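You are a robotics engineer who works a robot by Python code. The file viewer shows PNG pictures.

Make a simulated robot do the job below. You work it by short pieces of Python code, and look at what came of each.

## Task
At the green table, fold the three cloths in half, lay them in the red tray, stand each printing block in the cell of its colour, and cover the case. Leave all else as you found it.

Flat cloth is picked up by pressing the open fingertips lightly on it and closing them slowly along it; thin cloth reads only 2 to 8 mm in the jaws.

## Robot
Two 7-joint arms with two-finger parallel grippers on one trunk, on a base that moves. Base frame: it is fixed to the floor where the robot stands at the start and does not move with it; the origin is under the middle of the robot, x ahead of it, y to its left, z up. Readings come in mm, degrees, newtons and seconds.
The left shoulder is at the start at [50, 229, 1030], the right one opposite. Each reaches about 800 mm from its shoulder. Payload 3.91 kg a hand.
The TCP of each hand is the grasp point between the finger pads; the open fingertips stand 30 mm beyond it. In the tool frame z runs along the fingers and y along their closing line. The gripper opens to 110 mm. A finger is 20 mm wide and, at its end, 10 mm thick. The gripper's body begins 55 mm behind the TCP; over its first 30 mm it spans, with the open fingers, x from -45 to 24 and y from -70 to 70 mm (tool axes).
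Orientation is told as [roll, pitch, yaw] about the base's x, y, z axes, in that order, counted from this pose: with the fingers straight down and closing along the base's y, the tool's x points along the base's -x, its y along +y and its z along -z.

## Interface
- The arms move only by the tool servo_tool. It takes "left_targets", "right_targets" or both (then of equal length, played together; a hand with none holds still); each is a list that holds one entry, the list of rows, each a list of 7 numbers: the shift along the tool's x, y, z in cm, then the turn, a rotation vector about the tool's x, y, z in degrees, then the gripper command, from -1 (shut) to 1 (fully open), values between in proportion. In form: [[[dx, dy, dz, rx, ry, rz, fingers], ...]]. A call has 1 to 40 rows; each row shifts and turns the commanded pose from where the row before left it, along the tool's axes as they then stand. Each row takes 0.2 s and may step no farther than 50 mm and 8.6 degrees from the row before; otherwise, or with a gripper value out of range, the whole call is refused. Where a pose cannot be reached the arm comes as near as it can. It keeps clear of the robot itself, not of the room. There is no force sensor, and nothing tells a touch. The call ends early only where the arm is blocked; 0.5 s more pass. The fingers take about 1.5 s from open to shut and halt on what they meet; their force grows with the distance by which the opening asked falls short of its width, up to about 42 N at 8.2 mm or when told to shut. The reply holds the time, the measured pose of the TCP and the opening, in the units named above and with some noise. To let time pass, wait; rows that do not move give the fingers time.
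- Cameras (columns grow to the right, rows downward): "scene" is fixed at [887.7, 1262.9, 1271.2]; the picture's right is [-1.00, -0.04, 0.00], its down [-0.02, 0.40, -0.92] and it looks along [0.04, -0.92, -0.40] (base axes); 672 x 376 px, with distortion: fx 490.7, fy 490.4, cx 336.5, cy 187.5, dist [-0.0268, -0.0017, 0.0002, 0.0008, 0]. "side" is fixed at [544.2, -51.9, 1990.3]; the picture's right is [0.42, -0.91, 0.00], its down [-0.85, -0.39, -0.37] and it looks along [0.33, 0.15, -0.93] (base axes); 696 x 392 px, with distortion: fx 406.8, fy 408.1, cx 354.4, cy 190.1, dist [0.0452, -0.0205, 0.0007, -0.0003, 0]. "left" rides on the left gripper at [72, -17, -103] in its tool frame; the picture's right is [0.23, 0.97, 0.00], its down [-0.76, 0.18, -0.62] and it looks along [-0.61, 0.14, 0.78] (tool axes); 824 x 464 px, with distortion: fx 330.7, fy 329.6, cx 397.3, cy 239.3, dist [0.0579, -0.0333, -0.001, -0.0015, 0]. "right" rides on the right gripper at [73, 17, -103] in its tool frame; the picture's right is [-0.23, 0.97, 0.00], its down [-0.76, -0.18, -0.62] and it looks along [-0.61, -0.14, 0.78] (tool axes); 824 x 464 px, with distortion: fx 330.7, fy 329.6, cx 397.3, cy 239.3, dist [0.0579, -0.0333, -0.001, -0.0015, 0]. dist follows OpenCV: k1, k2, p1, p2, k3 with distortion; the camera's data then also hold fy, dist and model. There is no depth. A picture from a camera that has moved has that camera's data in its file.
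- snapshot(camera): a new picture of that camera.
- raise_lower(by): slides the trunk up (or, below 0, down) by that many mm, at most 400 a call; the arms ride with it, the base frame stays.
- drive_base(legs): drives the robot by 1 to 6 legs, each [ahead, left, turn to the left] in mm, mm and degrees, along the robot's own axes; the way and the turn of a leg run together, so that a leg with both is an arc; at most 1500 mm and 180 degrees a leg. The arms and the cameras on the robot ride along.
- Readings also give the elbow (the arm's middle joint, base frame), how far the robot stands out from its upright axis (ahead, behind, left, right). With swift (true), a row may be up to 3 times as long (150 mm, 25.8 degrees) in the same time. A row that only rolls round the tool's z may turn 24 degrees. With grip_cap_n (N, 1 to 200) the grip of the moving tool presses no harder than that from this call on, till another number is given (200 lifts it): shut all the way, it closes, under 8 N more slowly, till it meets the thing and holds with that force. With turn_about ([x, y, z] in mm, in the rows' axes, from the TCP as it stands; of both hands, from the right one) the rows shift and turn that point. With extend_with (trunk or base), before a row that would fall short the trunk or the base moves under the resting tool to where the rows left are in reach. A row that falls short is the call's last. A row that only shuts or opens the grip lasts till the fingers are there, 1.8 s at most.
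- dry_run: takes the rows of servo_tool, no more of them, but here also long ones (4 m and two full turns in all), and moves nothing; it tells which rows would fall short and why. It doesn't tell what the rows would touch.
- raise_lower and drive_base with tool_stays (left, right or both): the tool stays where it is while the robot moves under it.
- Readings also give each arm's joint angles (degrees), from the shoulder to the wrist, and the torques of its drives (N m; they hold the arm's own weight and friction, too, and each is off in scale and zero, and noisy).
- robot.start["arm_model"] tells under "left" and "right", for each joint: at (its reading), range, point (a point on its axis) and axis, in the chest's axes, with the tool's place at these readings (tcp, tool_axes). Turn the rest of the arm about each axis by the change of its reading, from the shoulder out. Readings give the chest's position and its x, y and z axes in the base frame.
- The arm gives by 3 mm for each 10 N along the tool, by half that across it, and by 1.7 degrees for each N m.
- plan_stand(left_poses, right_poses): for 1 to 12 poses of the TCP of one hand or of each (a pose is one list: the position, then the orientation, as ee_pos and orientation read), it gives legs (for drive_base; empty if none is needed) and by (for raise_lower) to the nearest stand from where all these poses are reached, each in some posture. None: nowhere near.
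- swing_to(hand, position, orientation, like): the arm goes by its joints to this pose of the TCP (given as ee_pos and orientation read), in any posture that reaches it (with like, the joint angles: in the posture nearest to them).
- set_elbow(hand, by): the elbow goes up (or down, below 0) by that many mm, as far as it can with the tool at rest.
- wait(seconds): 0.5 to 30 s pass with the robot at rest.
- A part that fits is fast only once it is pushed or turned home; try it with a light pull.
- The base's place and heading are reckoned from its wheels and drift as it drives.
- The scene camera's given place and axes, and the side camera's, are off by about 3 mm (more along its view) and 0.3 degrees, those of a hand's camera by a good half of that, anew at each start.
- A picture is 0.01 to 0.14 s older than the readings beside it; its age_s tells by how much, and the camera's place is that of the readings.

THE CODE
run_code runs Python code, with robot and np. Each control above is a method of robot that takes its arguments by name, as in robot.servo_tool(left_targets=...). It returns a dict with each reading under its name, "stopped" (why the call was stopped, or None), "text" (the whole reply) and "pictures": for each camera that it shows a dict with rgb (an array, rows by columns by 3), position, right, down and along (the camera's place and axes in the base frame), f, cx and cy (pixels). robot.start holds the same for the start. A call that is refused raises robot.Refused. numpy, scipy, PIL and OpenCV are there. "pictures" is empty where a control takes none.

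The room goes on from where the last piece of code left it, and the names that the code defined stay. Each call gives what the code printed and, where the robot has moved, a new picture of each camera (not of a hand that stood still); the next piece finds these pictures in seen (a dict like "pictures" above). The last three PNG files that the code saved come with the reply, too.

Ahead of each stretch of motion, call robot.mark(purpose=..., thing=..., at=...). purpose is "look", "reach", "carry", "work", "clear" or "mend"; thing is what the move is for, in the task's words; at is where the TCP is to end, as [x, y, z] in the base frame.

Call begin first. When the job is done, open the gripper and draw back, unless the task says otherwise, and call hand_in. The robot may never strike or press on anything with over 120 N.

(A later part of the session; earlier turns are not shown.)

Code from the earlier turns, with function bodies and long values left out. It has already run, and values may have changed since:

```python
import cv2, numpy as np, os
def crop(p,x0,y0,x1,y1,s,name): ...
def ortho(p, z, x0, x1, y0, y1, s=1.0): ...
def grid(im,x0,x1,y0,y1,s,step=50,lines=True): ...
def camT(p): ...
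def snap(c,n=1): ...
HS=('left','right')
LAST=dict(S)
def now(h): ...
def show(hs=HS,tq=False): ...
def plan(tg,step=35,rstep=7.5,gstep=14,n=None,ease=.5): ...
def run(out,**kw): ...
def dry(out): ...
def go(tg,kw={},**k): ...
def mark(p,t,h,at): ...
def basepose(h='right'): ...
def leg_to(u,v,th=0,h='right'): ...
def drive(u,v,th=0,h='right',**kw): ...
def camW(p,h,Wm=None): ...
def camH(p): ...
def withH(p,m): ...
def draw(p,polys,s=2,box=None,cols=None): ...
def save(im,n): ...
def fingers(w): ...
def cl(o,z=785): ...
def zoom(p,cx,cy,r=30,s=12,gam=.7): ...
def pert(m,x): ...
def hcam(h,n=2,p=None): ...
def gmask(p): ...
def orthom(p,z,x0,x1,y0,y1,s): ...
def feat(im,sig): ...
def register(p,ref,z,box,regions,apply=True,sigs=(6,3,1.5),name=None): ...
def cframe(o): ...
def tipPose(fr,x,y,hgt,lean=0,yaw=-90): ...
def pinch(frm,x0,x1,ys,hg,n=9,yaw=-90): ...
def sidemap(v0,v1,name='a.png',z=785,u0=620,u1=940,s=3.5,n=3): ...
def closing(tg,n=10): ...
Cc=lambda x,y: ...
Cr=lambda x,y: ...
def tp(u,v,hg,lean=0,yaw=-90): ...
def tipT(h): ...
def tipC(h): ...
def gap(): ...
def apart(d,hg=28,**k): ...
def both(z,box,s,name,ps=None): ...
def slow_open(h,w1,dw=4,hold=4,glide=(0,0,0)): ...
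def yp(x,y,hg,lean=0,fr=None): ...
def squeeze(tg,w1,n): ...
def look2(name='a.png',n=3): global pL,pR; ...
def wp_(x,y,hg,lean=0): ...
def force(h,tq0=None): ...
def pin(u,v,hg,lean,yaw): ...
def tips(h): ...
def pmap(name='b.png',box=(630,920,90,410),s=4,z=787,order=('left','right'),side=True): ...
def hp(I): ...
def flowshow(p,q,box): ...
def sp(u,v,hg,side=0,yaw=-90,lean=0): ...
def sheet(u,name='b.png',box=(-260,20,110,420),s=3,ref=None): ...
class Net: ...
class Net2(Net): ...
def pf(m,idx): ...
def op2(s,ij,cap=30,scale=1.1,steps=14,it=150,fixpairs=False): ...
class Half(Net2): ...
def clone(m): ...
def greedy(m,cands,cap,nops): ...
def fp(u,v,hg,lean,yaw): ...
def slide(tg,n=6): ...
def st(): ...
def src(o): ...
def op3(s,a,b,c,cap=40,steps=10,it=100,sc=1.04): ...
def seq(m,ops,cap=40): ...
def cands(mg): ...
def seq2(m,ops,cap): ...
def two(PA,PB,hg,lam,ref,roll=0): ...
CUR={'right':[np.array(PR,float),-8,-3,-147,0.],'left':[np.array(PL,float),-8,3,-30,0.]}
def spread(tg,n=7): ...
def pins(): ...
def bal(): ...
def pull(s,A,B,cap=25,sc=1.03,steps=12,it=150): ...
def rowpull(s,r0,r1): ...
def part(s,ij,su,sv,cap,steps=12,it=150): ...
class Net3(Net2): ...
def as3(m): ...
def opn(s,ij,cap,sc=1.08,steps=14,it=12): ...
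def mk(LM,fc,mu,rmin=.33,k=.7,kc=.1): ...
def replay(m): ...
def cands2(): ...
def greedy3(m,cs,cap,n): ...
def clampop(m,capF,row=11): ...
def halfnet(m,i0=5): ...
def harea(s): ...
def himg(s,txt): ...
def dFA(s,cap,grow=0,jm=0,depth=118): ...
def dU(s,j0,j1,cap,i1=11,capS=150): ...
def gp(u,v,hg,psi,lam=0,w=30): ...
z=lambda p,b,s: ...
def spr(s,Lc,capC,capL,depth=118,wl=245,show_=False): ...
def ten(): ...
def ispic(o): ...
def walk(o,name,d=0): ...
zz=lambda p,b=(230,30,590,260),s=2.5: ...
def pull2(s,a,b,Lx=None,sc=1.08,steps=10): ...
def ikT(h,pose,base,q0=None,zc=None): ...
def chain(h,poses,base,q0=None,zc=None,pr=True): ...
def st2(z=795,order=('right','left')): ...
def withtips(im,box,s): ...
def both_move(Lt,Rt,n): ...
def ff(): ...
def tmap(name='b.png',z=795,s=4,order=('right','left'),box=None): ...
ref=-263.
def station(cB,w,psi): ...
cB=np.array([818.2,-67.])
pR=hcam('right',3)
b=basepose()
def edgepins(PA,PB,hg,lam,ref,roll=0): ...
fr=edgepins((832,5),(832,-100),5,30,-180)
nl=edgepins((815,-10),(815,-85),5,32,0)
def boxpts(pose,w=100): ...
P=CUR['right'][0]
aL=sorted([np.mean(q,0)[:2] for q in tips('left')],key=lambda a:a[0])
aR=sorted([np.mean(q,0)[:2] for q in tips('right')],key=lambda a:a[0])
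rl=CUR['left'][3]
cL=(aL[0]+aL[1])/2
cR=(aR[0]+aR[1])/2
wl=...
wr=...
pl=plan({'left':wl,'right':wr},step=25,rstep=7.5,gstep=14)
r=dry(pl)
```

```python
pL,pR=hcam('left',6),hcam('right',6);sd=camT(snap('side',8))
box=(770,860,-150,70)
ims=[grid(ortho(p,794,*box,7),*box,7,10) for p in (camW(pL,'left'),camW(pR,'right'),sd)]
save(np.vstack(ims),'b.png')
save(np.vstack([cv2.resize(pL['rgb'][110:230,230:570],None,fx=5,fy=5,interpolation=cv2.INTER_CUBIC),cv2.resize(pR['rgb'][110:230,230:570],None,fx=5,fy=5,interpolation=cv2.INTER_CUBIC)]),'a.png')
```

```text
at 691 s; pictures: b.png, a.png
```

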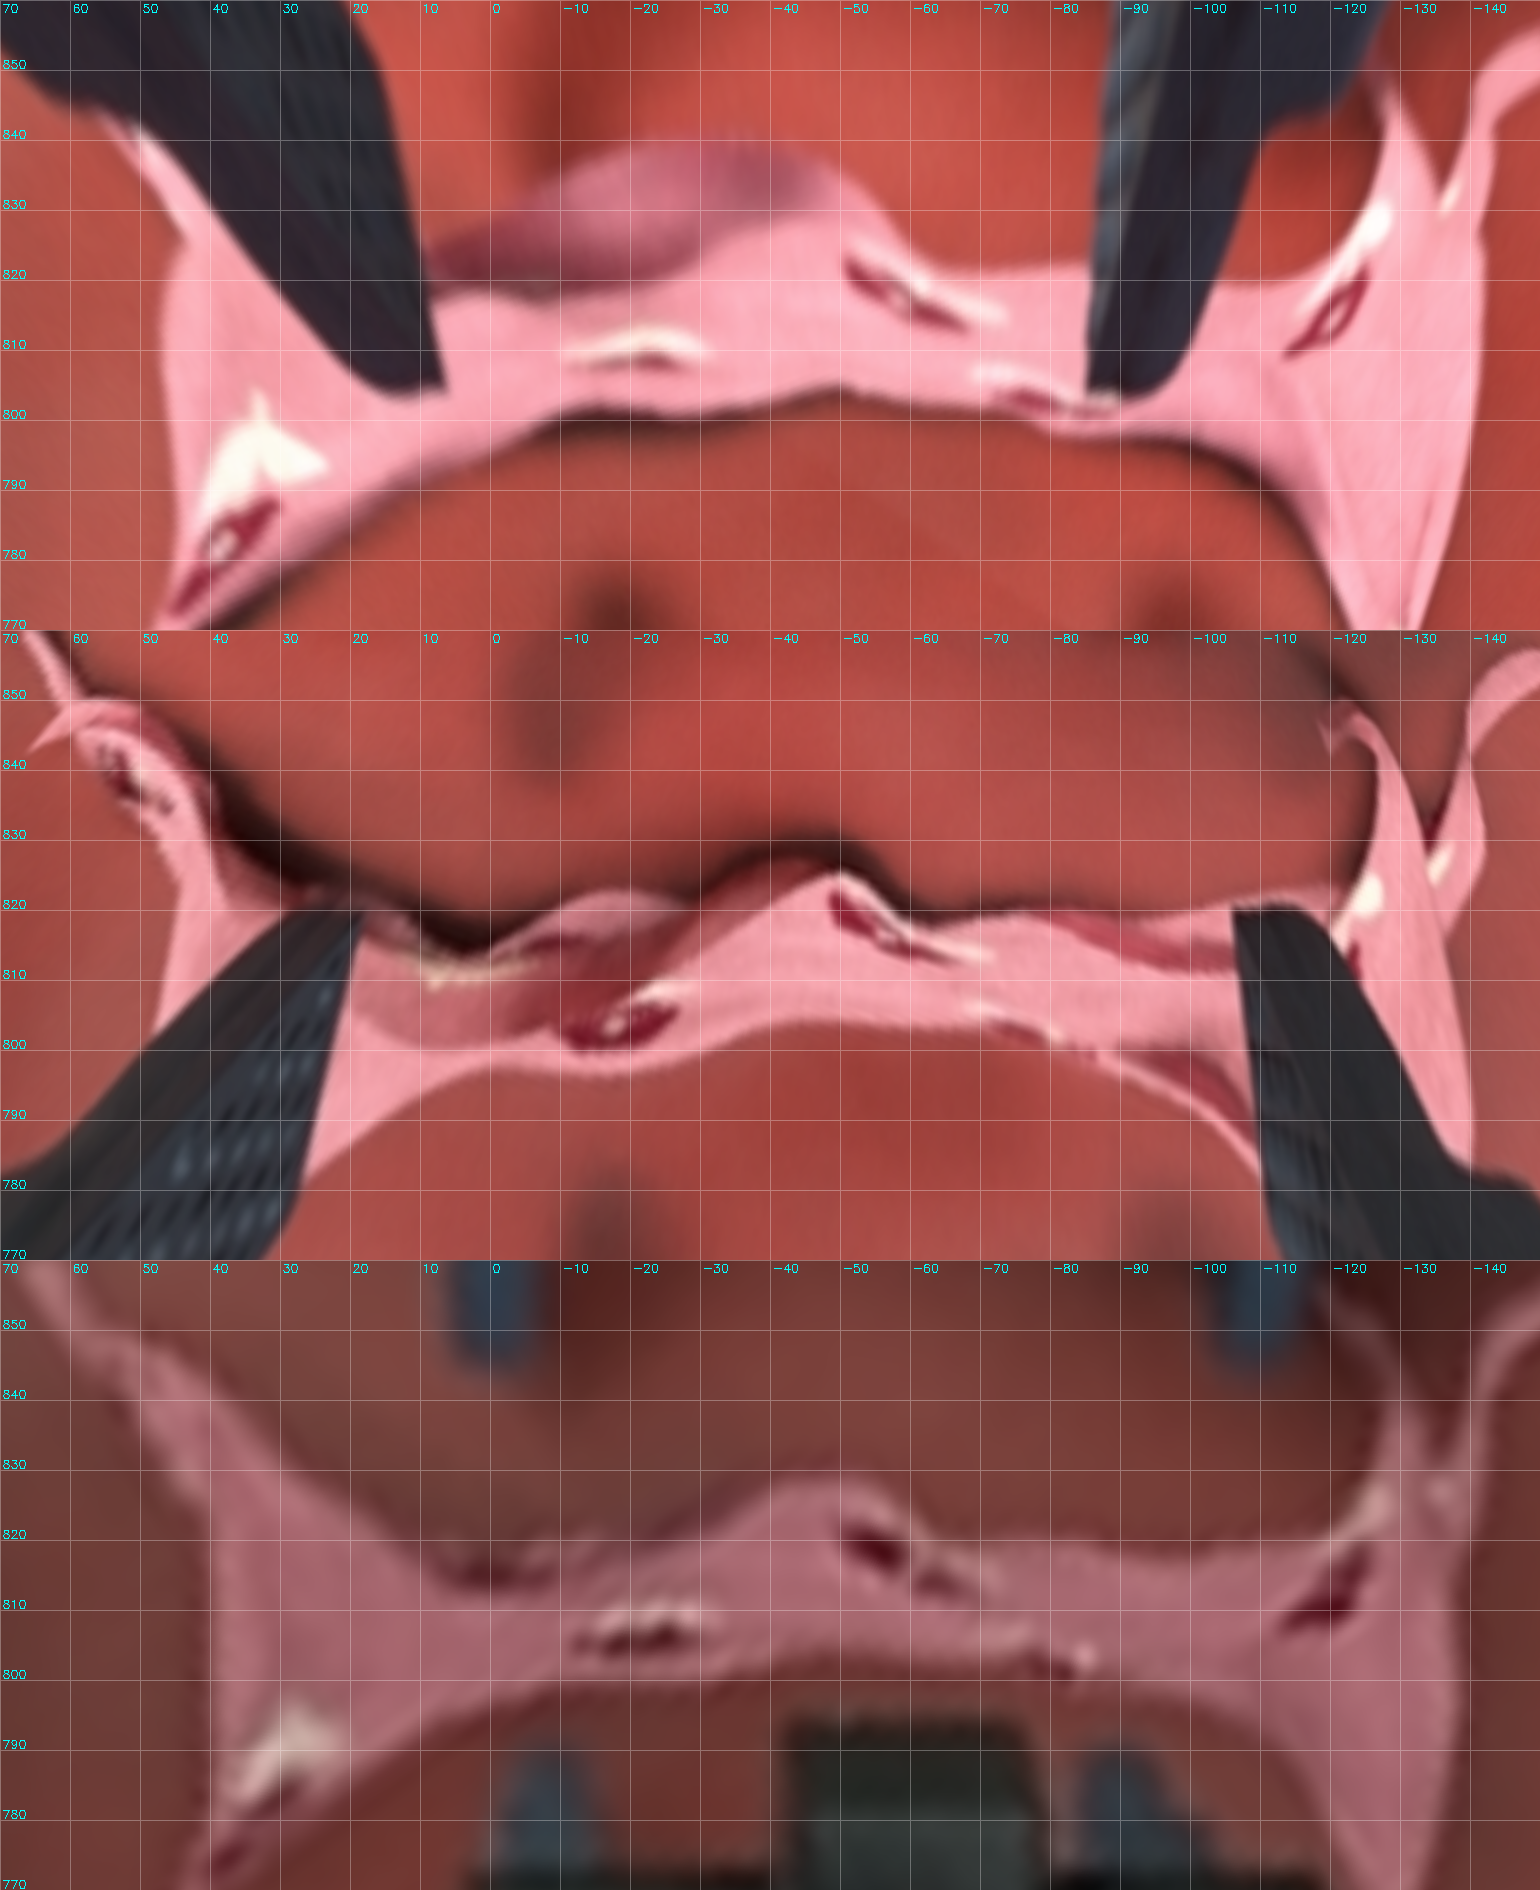

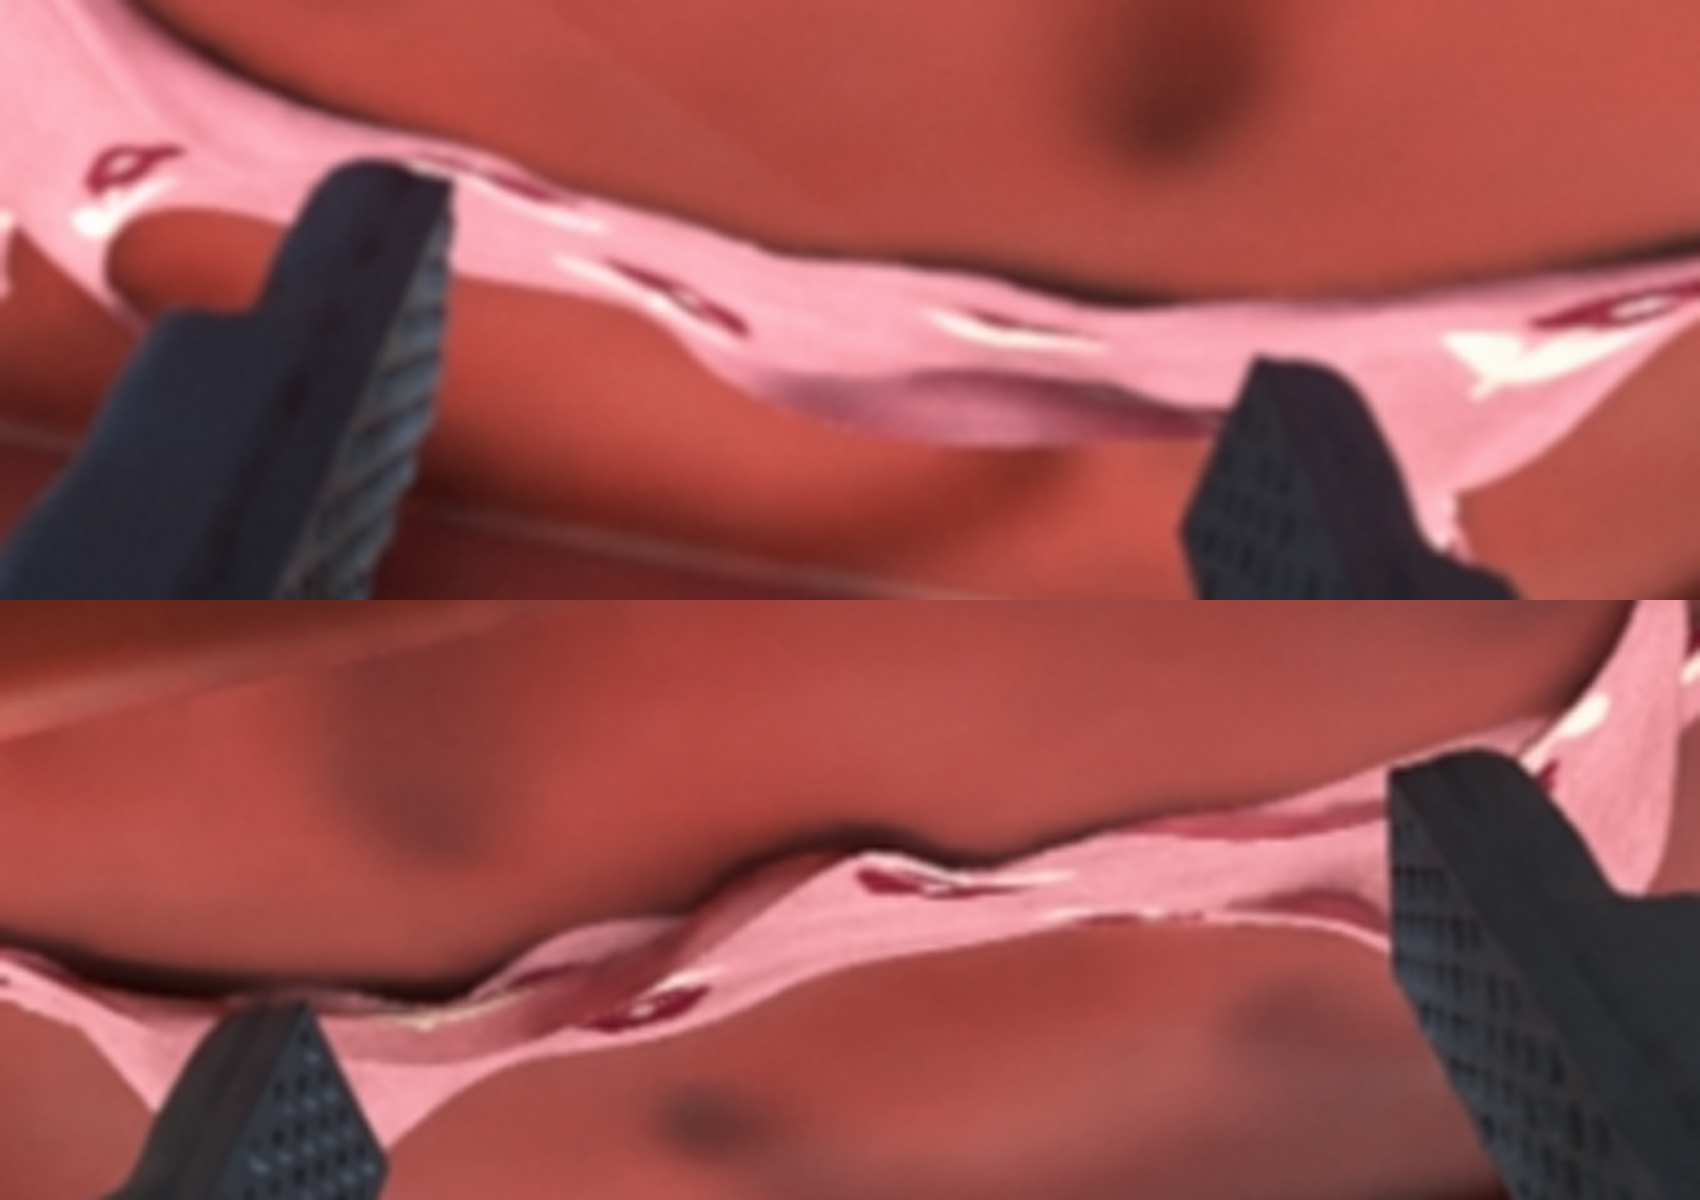

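```python
FA,FB=np.array([814.,-10]),np.array([814.,-90]);NA,NB=np.array([804.,-24]),np.array([804.,-76])
wr=[edgepins(FA+[4,0],FB+[4,0],26,33,-180),edgepins(FA,FB,16,33,-180),edgepins(FA,FB,8,33,-180)]
wl=[edgepins(NA-[25,0],NB-[25,0],32,33,0),edgepins(NA-[18,0],NB-[18,0],26,34,0),edgepins(NA-[14,0],NB-[14,0],22,34,0)]
pl=plan({'left':wl,'right':wr},step=12,rstep=5,gstep=10,ease=.3);r=dry(pl)
if 'every row' in r['text']:
    run(pl);TQL=np.array(LAST['left_joint torques']);TQR=np.array(LAST['right_joint torques'])
    slide({'right':edgepins(FA,FB,-6,33,-180)},n=3);ff();show();look2('a.png',3)
    dry(plan({'left':[edgepins(NA,NB,16,34,0),edgepins(NA,NB,8,34,0)]},step=10))
```

```text
6 rows: every row is in reach
FL [-0.6  1.4  0.8] FR [-6.  -3.5 25.2] wR 71.5
left T [779.7 -49.8 835.7] rpy [  0.4 -33.7  -0.2] lag [-1.8  0.2 -1.8] w 43.0 q [  63.9   17.6  -86.5  117.7   32.  -101.1   93.2] elb [704. 247. 963.] 
right T [822.5 -49.8 824.9] rpy [  0.3 -33.6 180. ] lag [ 0.5  0.2 15.3] w 71.5 q [ 77.9   2.  -91.4  53.7 -72.1 102.4  53.3] elb [ 734. -271. 1029.] 
t 693.9 chest [ 378.   -51.2 1094.4]
3 rows: every row is in reach
at 694 s; pictures: scene, right, left, side, a.png
```

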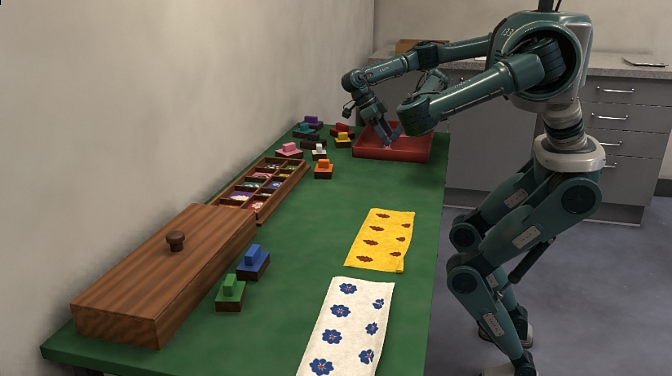

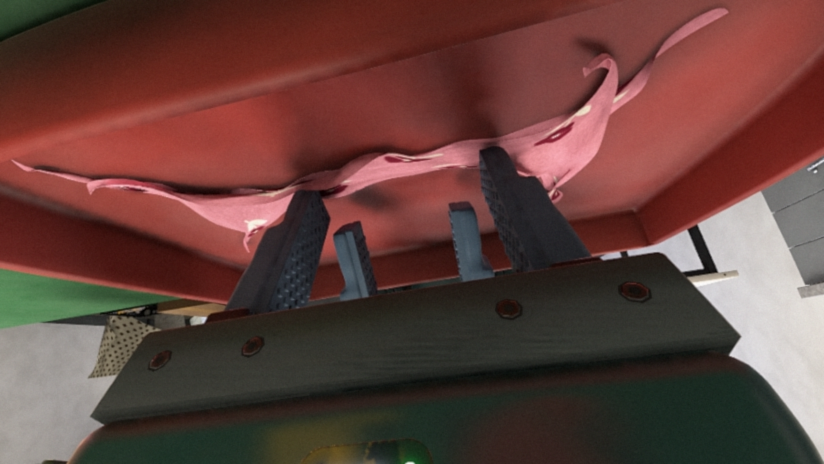

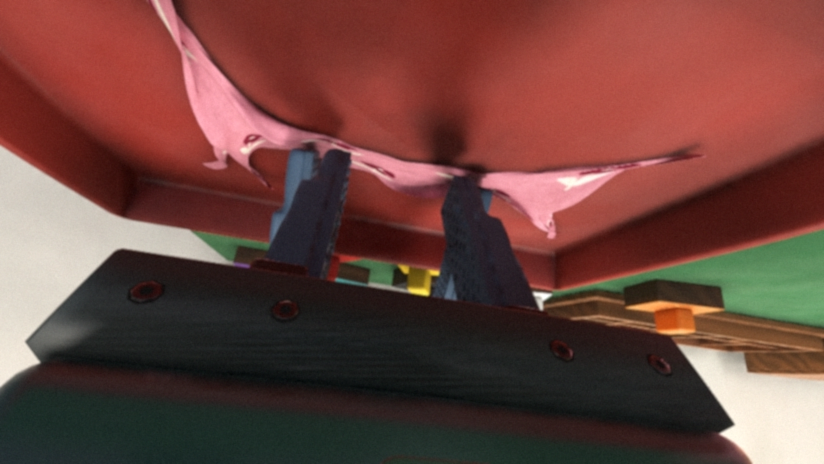

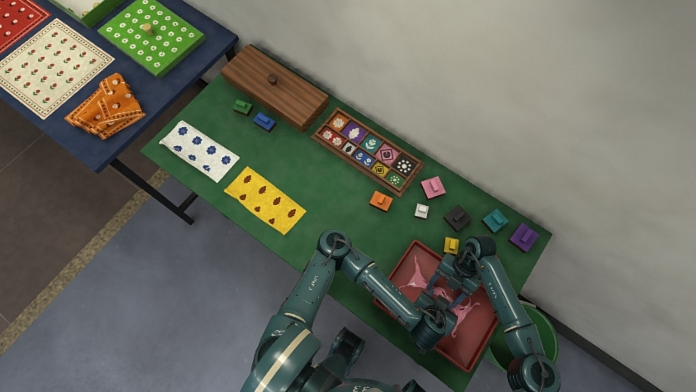

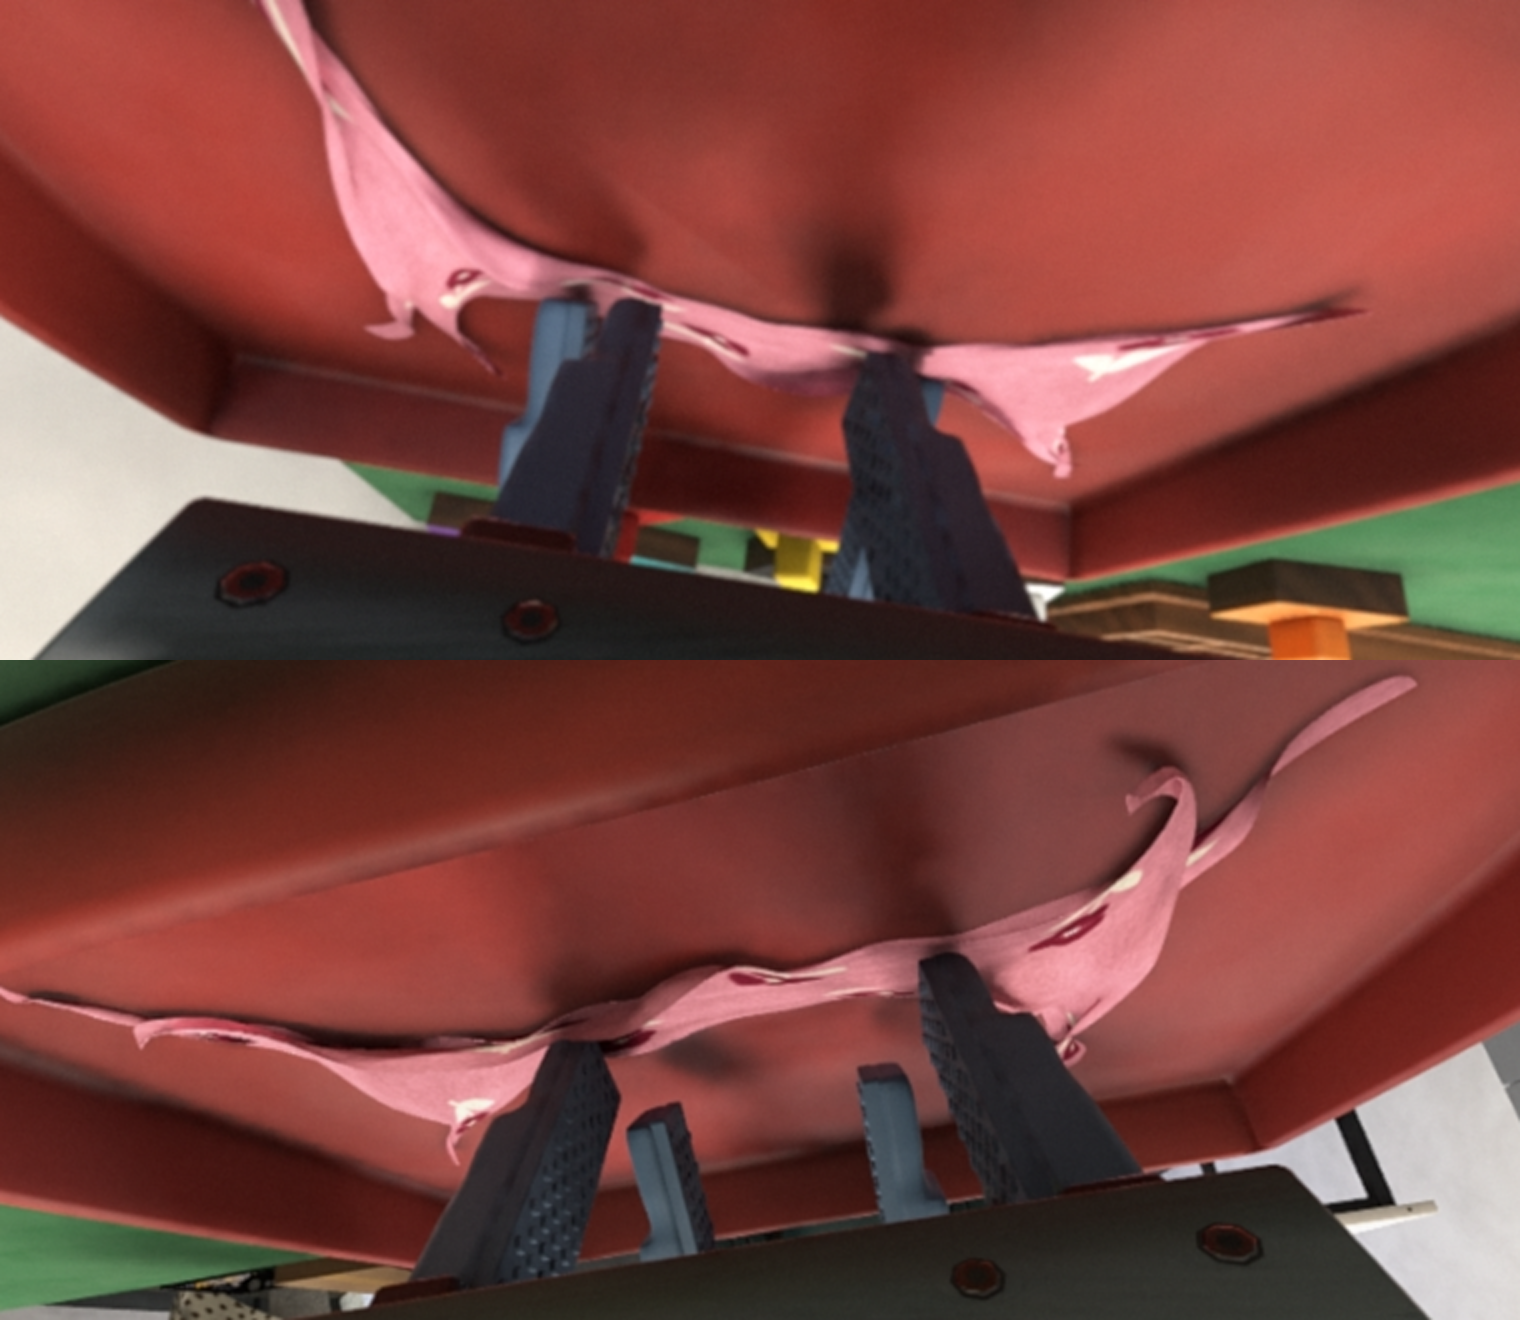

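```python
def edgepts(h):
    m=now(h);w=LAST[h+'_width'];return np.array([m[:3,3]+30*m[:3,2]+10*m[:3,0]+s*(w/2+4.5)*m[:3,1] for s in(-1,1)])
def two_maps(box=(770,860,-150,70),s=7,z=794,name='b.png',step=10):
    ims=[]
    for p in (camW(pL,'left'),camW(pR,'right')):
        im=np.ascontiguousarray(grid(ortho(p,z,*box,s),*box,s,step))
        for h in HS:
            for q in edgepts(h): cv2.line(im,(int((box[3]-q[1]-4.5)*s),int((box[1]-q[0])*s)),(int((box[3]-q[1]+4.5)*s),int((box[1]-q[0])*s)),(0,255,255) if h=='left' else (255,255,0),2)
        ims.append(im)
    save(np.vstack(ims),name)
two_maps();print(edgepts('left'),edgepts('right'))
```

```text
[[788.  -75.6 805. ]
 [788.  -23.6 805.3]] [[814.1  -9.7 794.2]
 [814.3 -90.2 794.6]]
at 694 s; pictures: b.png
```

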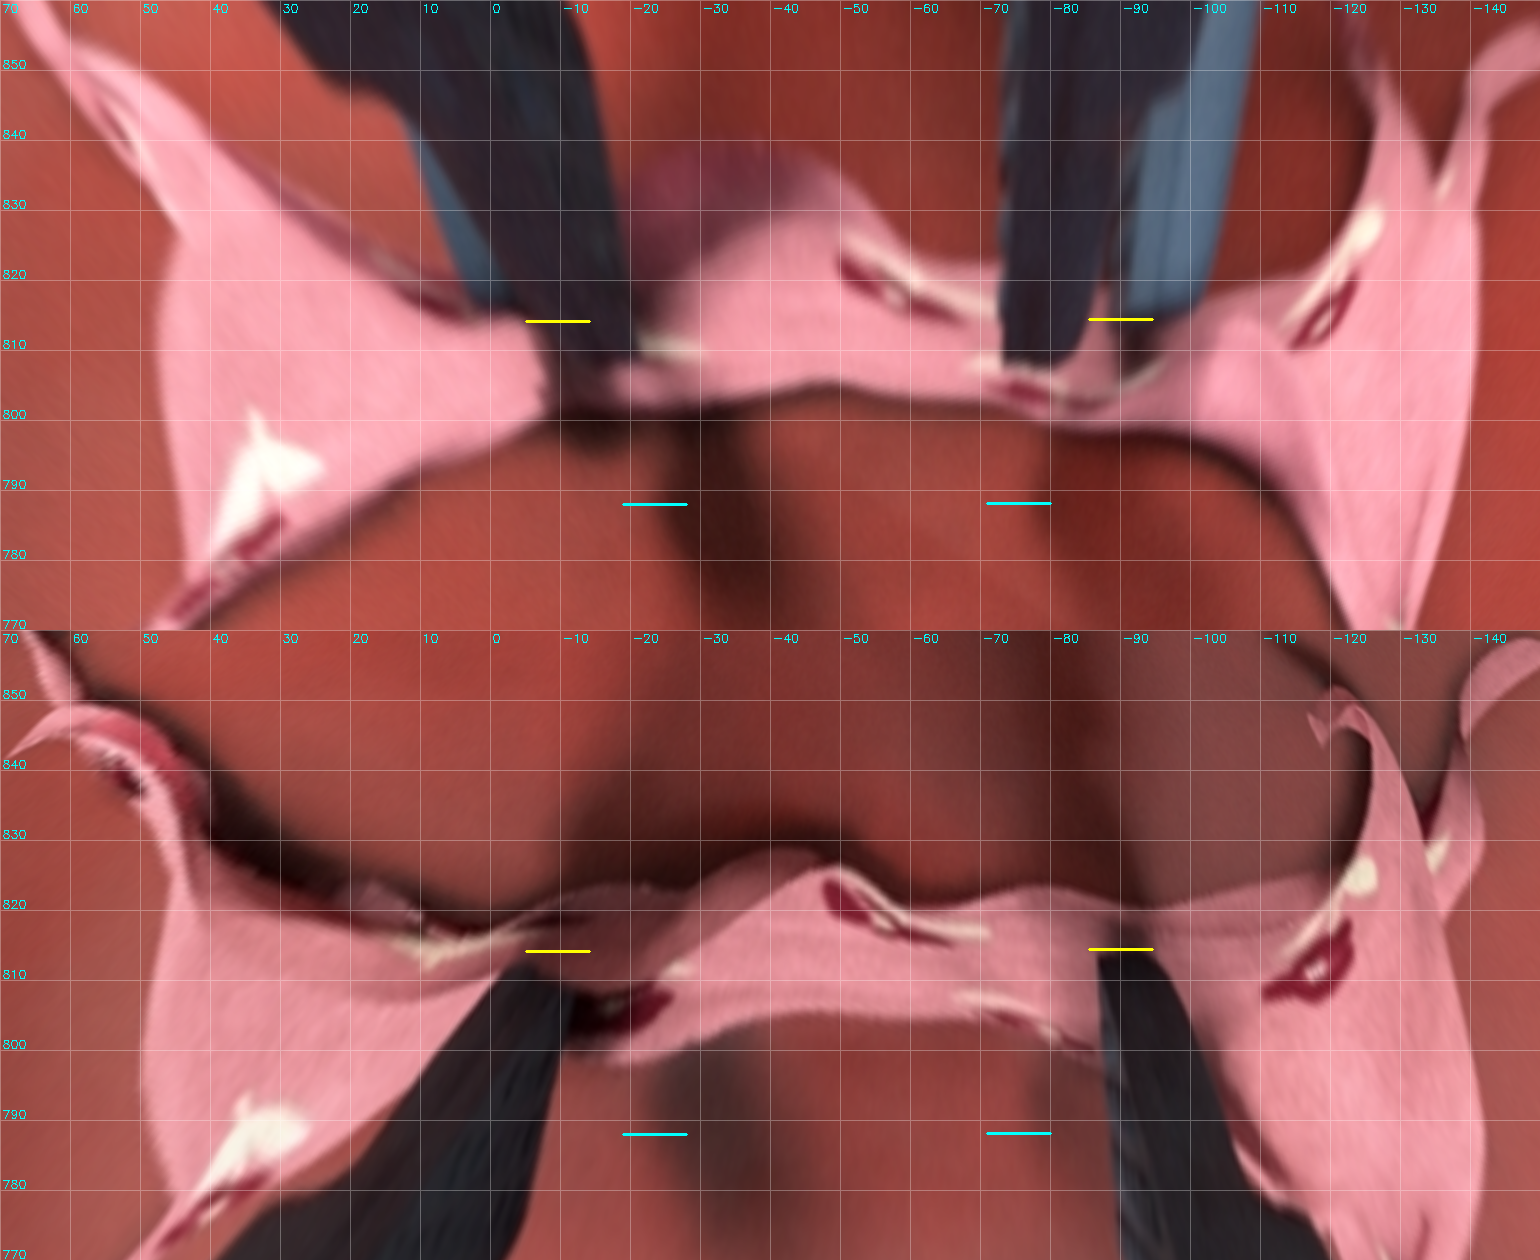

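```python
NA,NB=np.array([806.5,-25]),np.array([806.,-75])
go({'left':[edgepins(NA-[3,0],NB-[3,0],20,34,0),edgepins(NA,NB,16,34,0),edgepins(NA,NB,9,34,0)]},step=8,ease=.3)
slide({'left':edgepins(NA,NB,-8,34,0),'right':edgepins(FA,FB,-10,33,-180)},n=3);ff();show();look2('a.png',3);two_maps()
```

```text
FL [-1.7  6.4 37. ] FR [-1.4 -4.8 28.8] wR 71.5
left T [795.4 -50.3 823.7] rpy [  0.2 -35.7  -0.7] lag [-2.4 -0.4 16.2] w 42.1 q [ 63.9  18.1 -88.1 114.7  29.4 -96.9  91.8] elb [703. 250. 962.] 
right T [823.1 -49.1 825. ] rpy [  0.3 -33.1 180. ] lag [ 1.2  0.9 19.4] w 71.5 q [ 78.    1.7 -91.5  53.1 -72.4 102.4  52.9] elb [ 734. -270. 1028.] 
t 696.2 chest [ 375.7  -51.  1093.8]
at 697 s; pictures: scene, left, side, a.png, b.png
```

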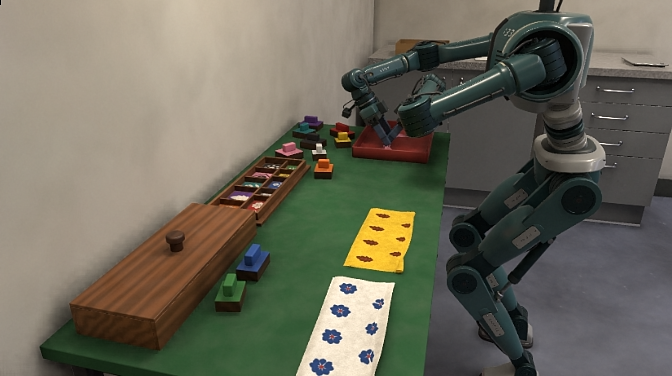

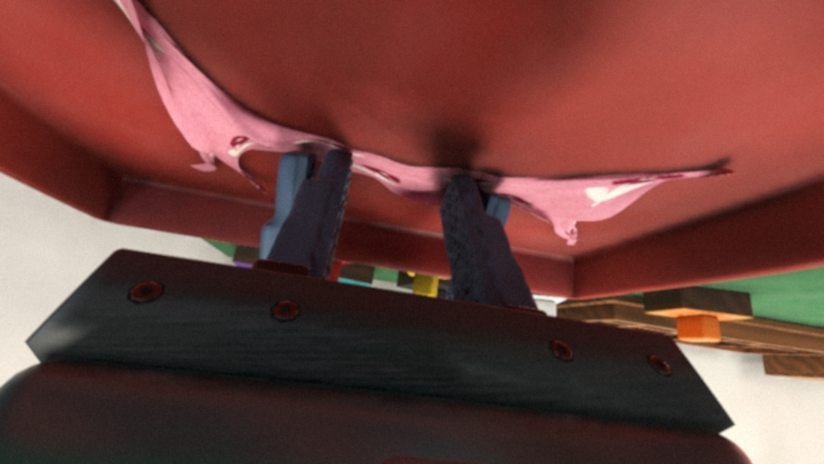

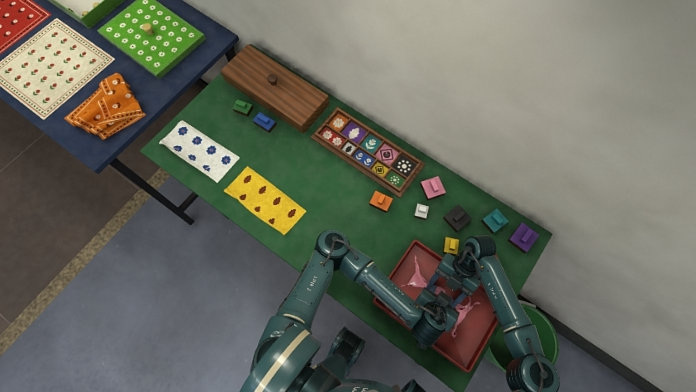

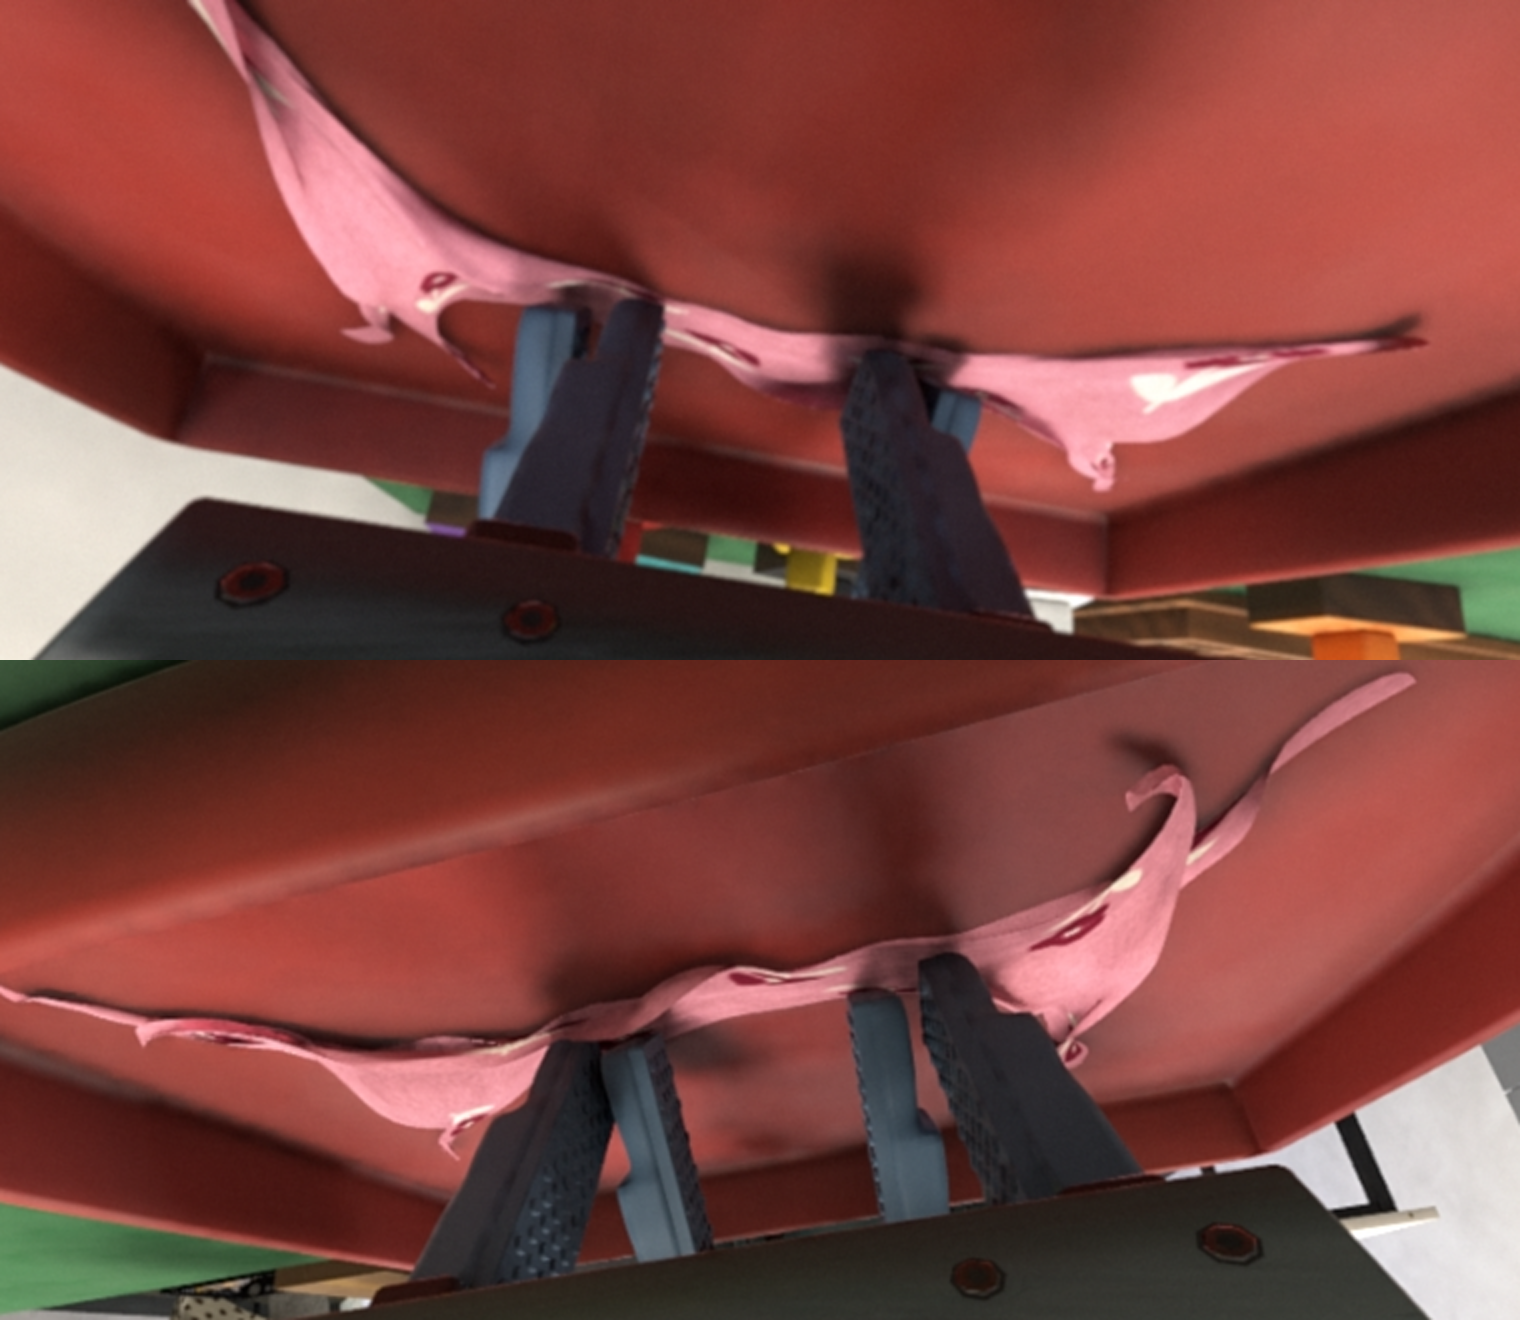

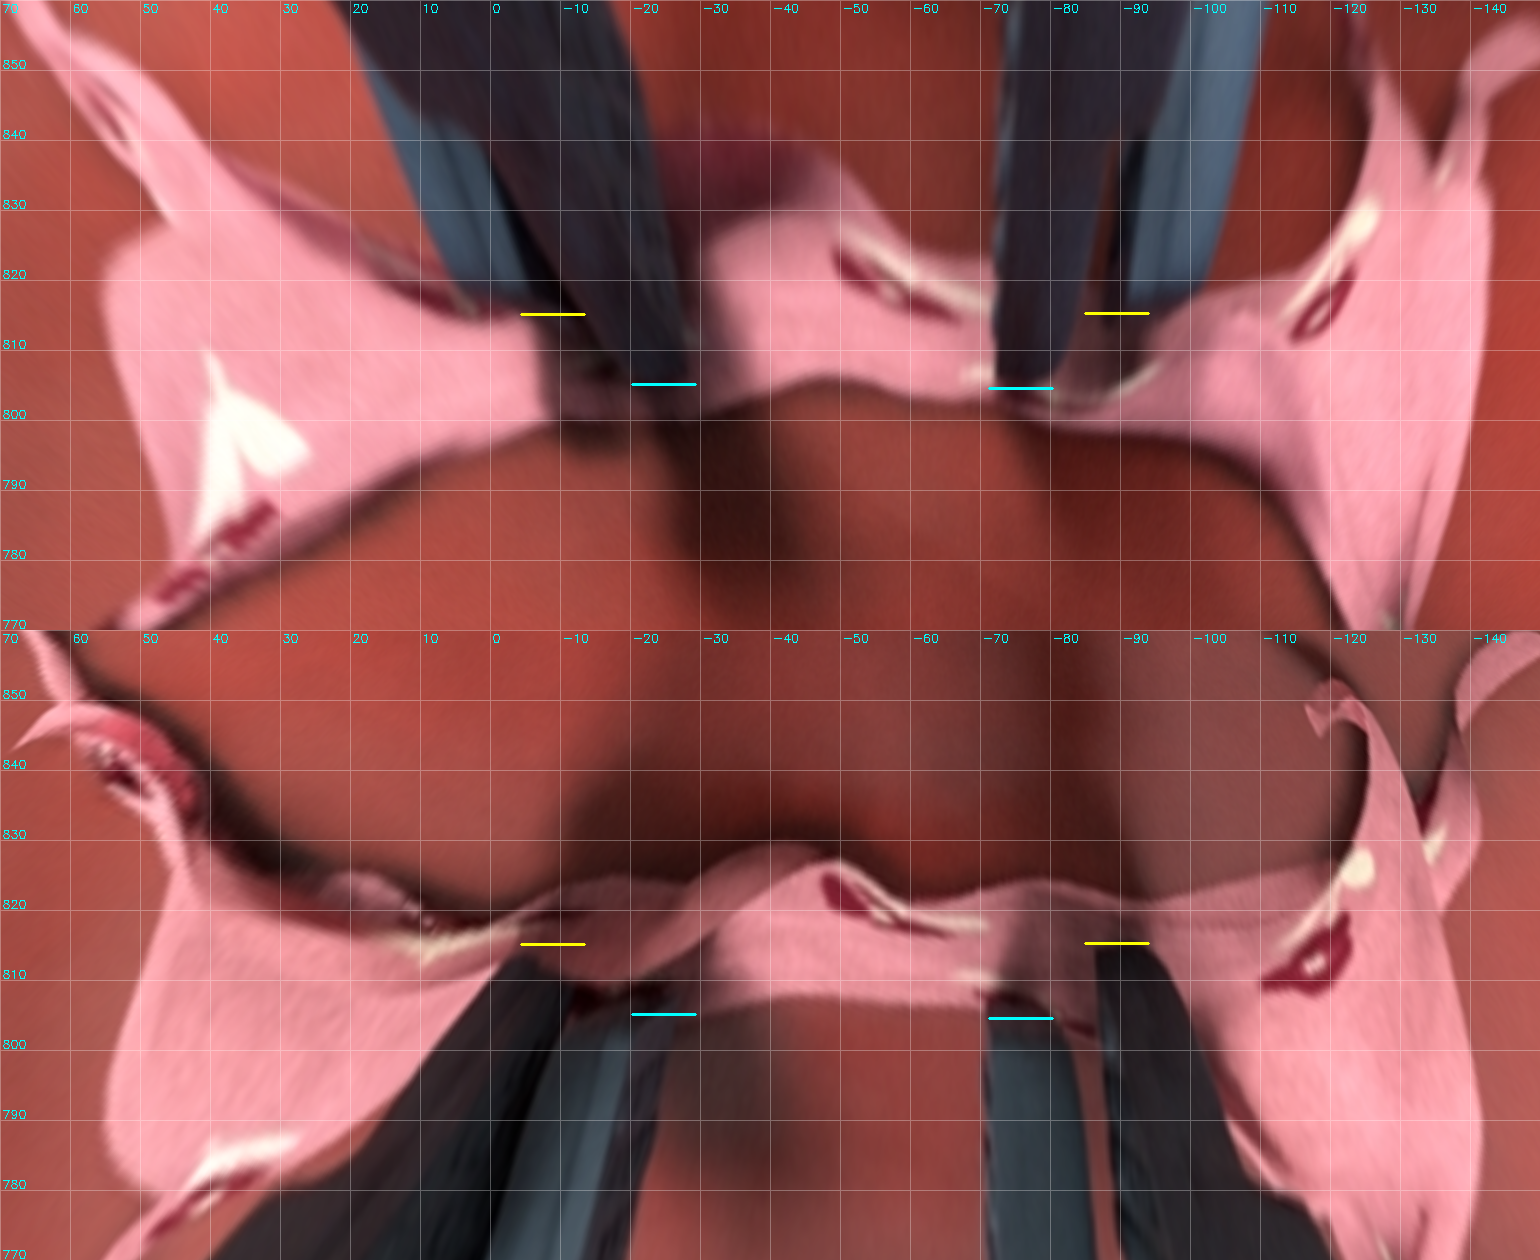

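```python
mark('mend','pink cloth: draw the gathered middle open','left',[725,-50,820])
slide({'left':edgepins(NA-[38,-2],NB-[38,2],-8,34,0)},n=7);ff();look2('a.png',3);two_maps(box=(740,860,-150,70))
```

```text
FL [17.4  2.2 35.4] FR [-7.6 -0.9 32.5] wR 71.3
at 699 s; pictures: scene, left, side, a.png, b.png
```

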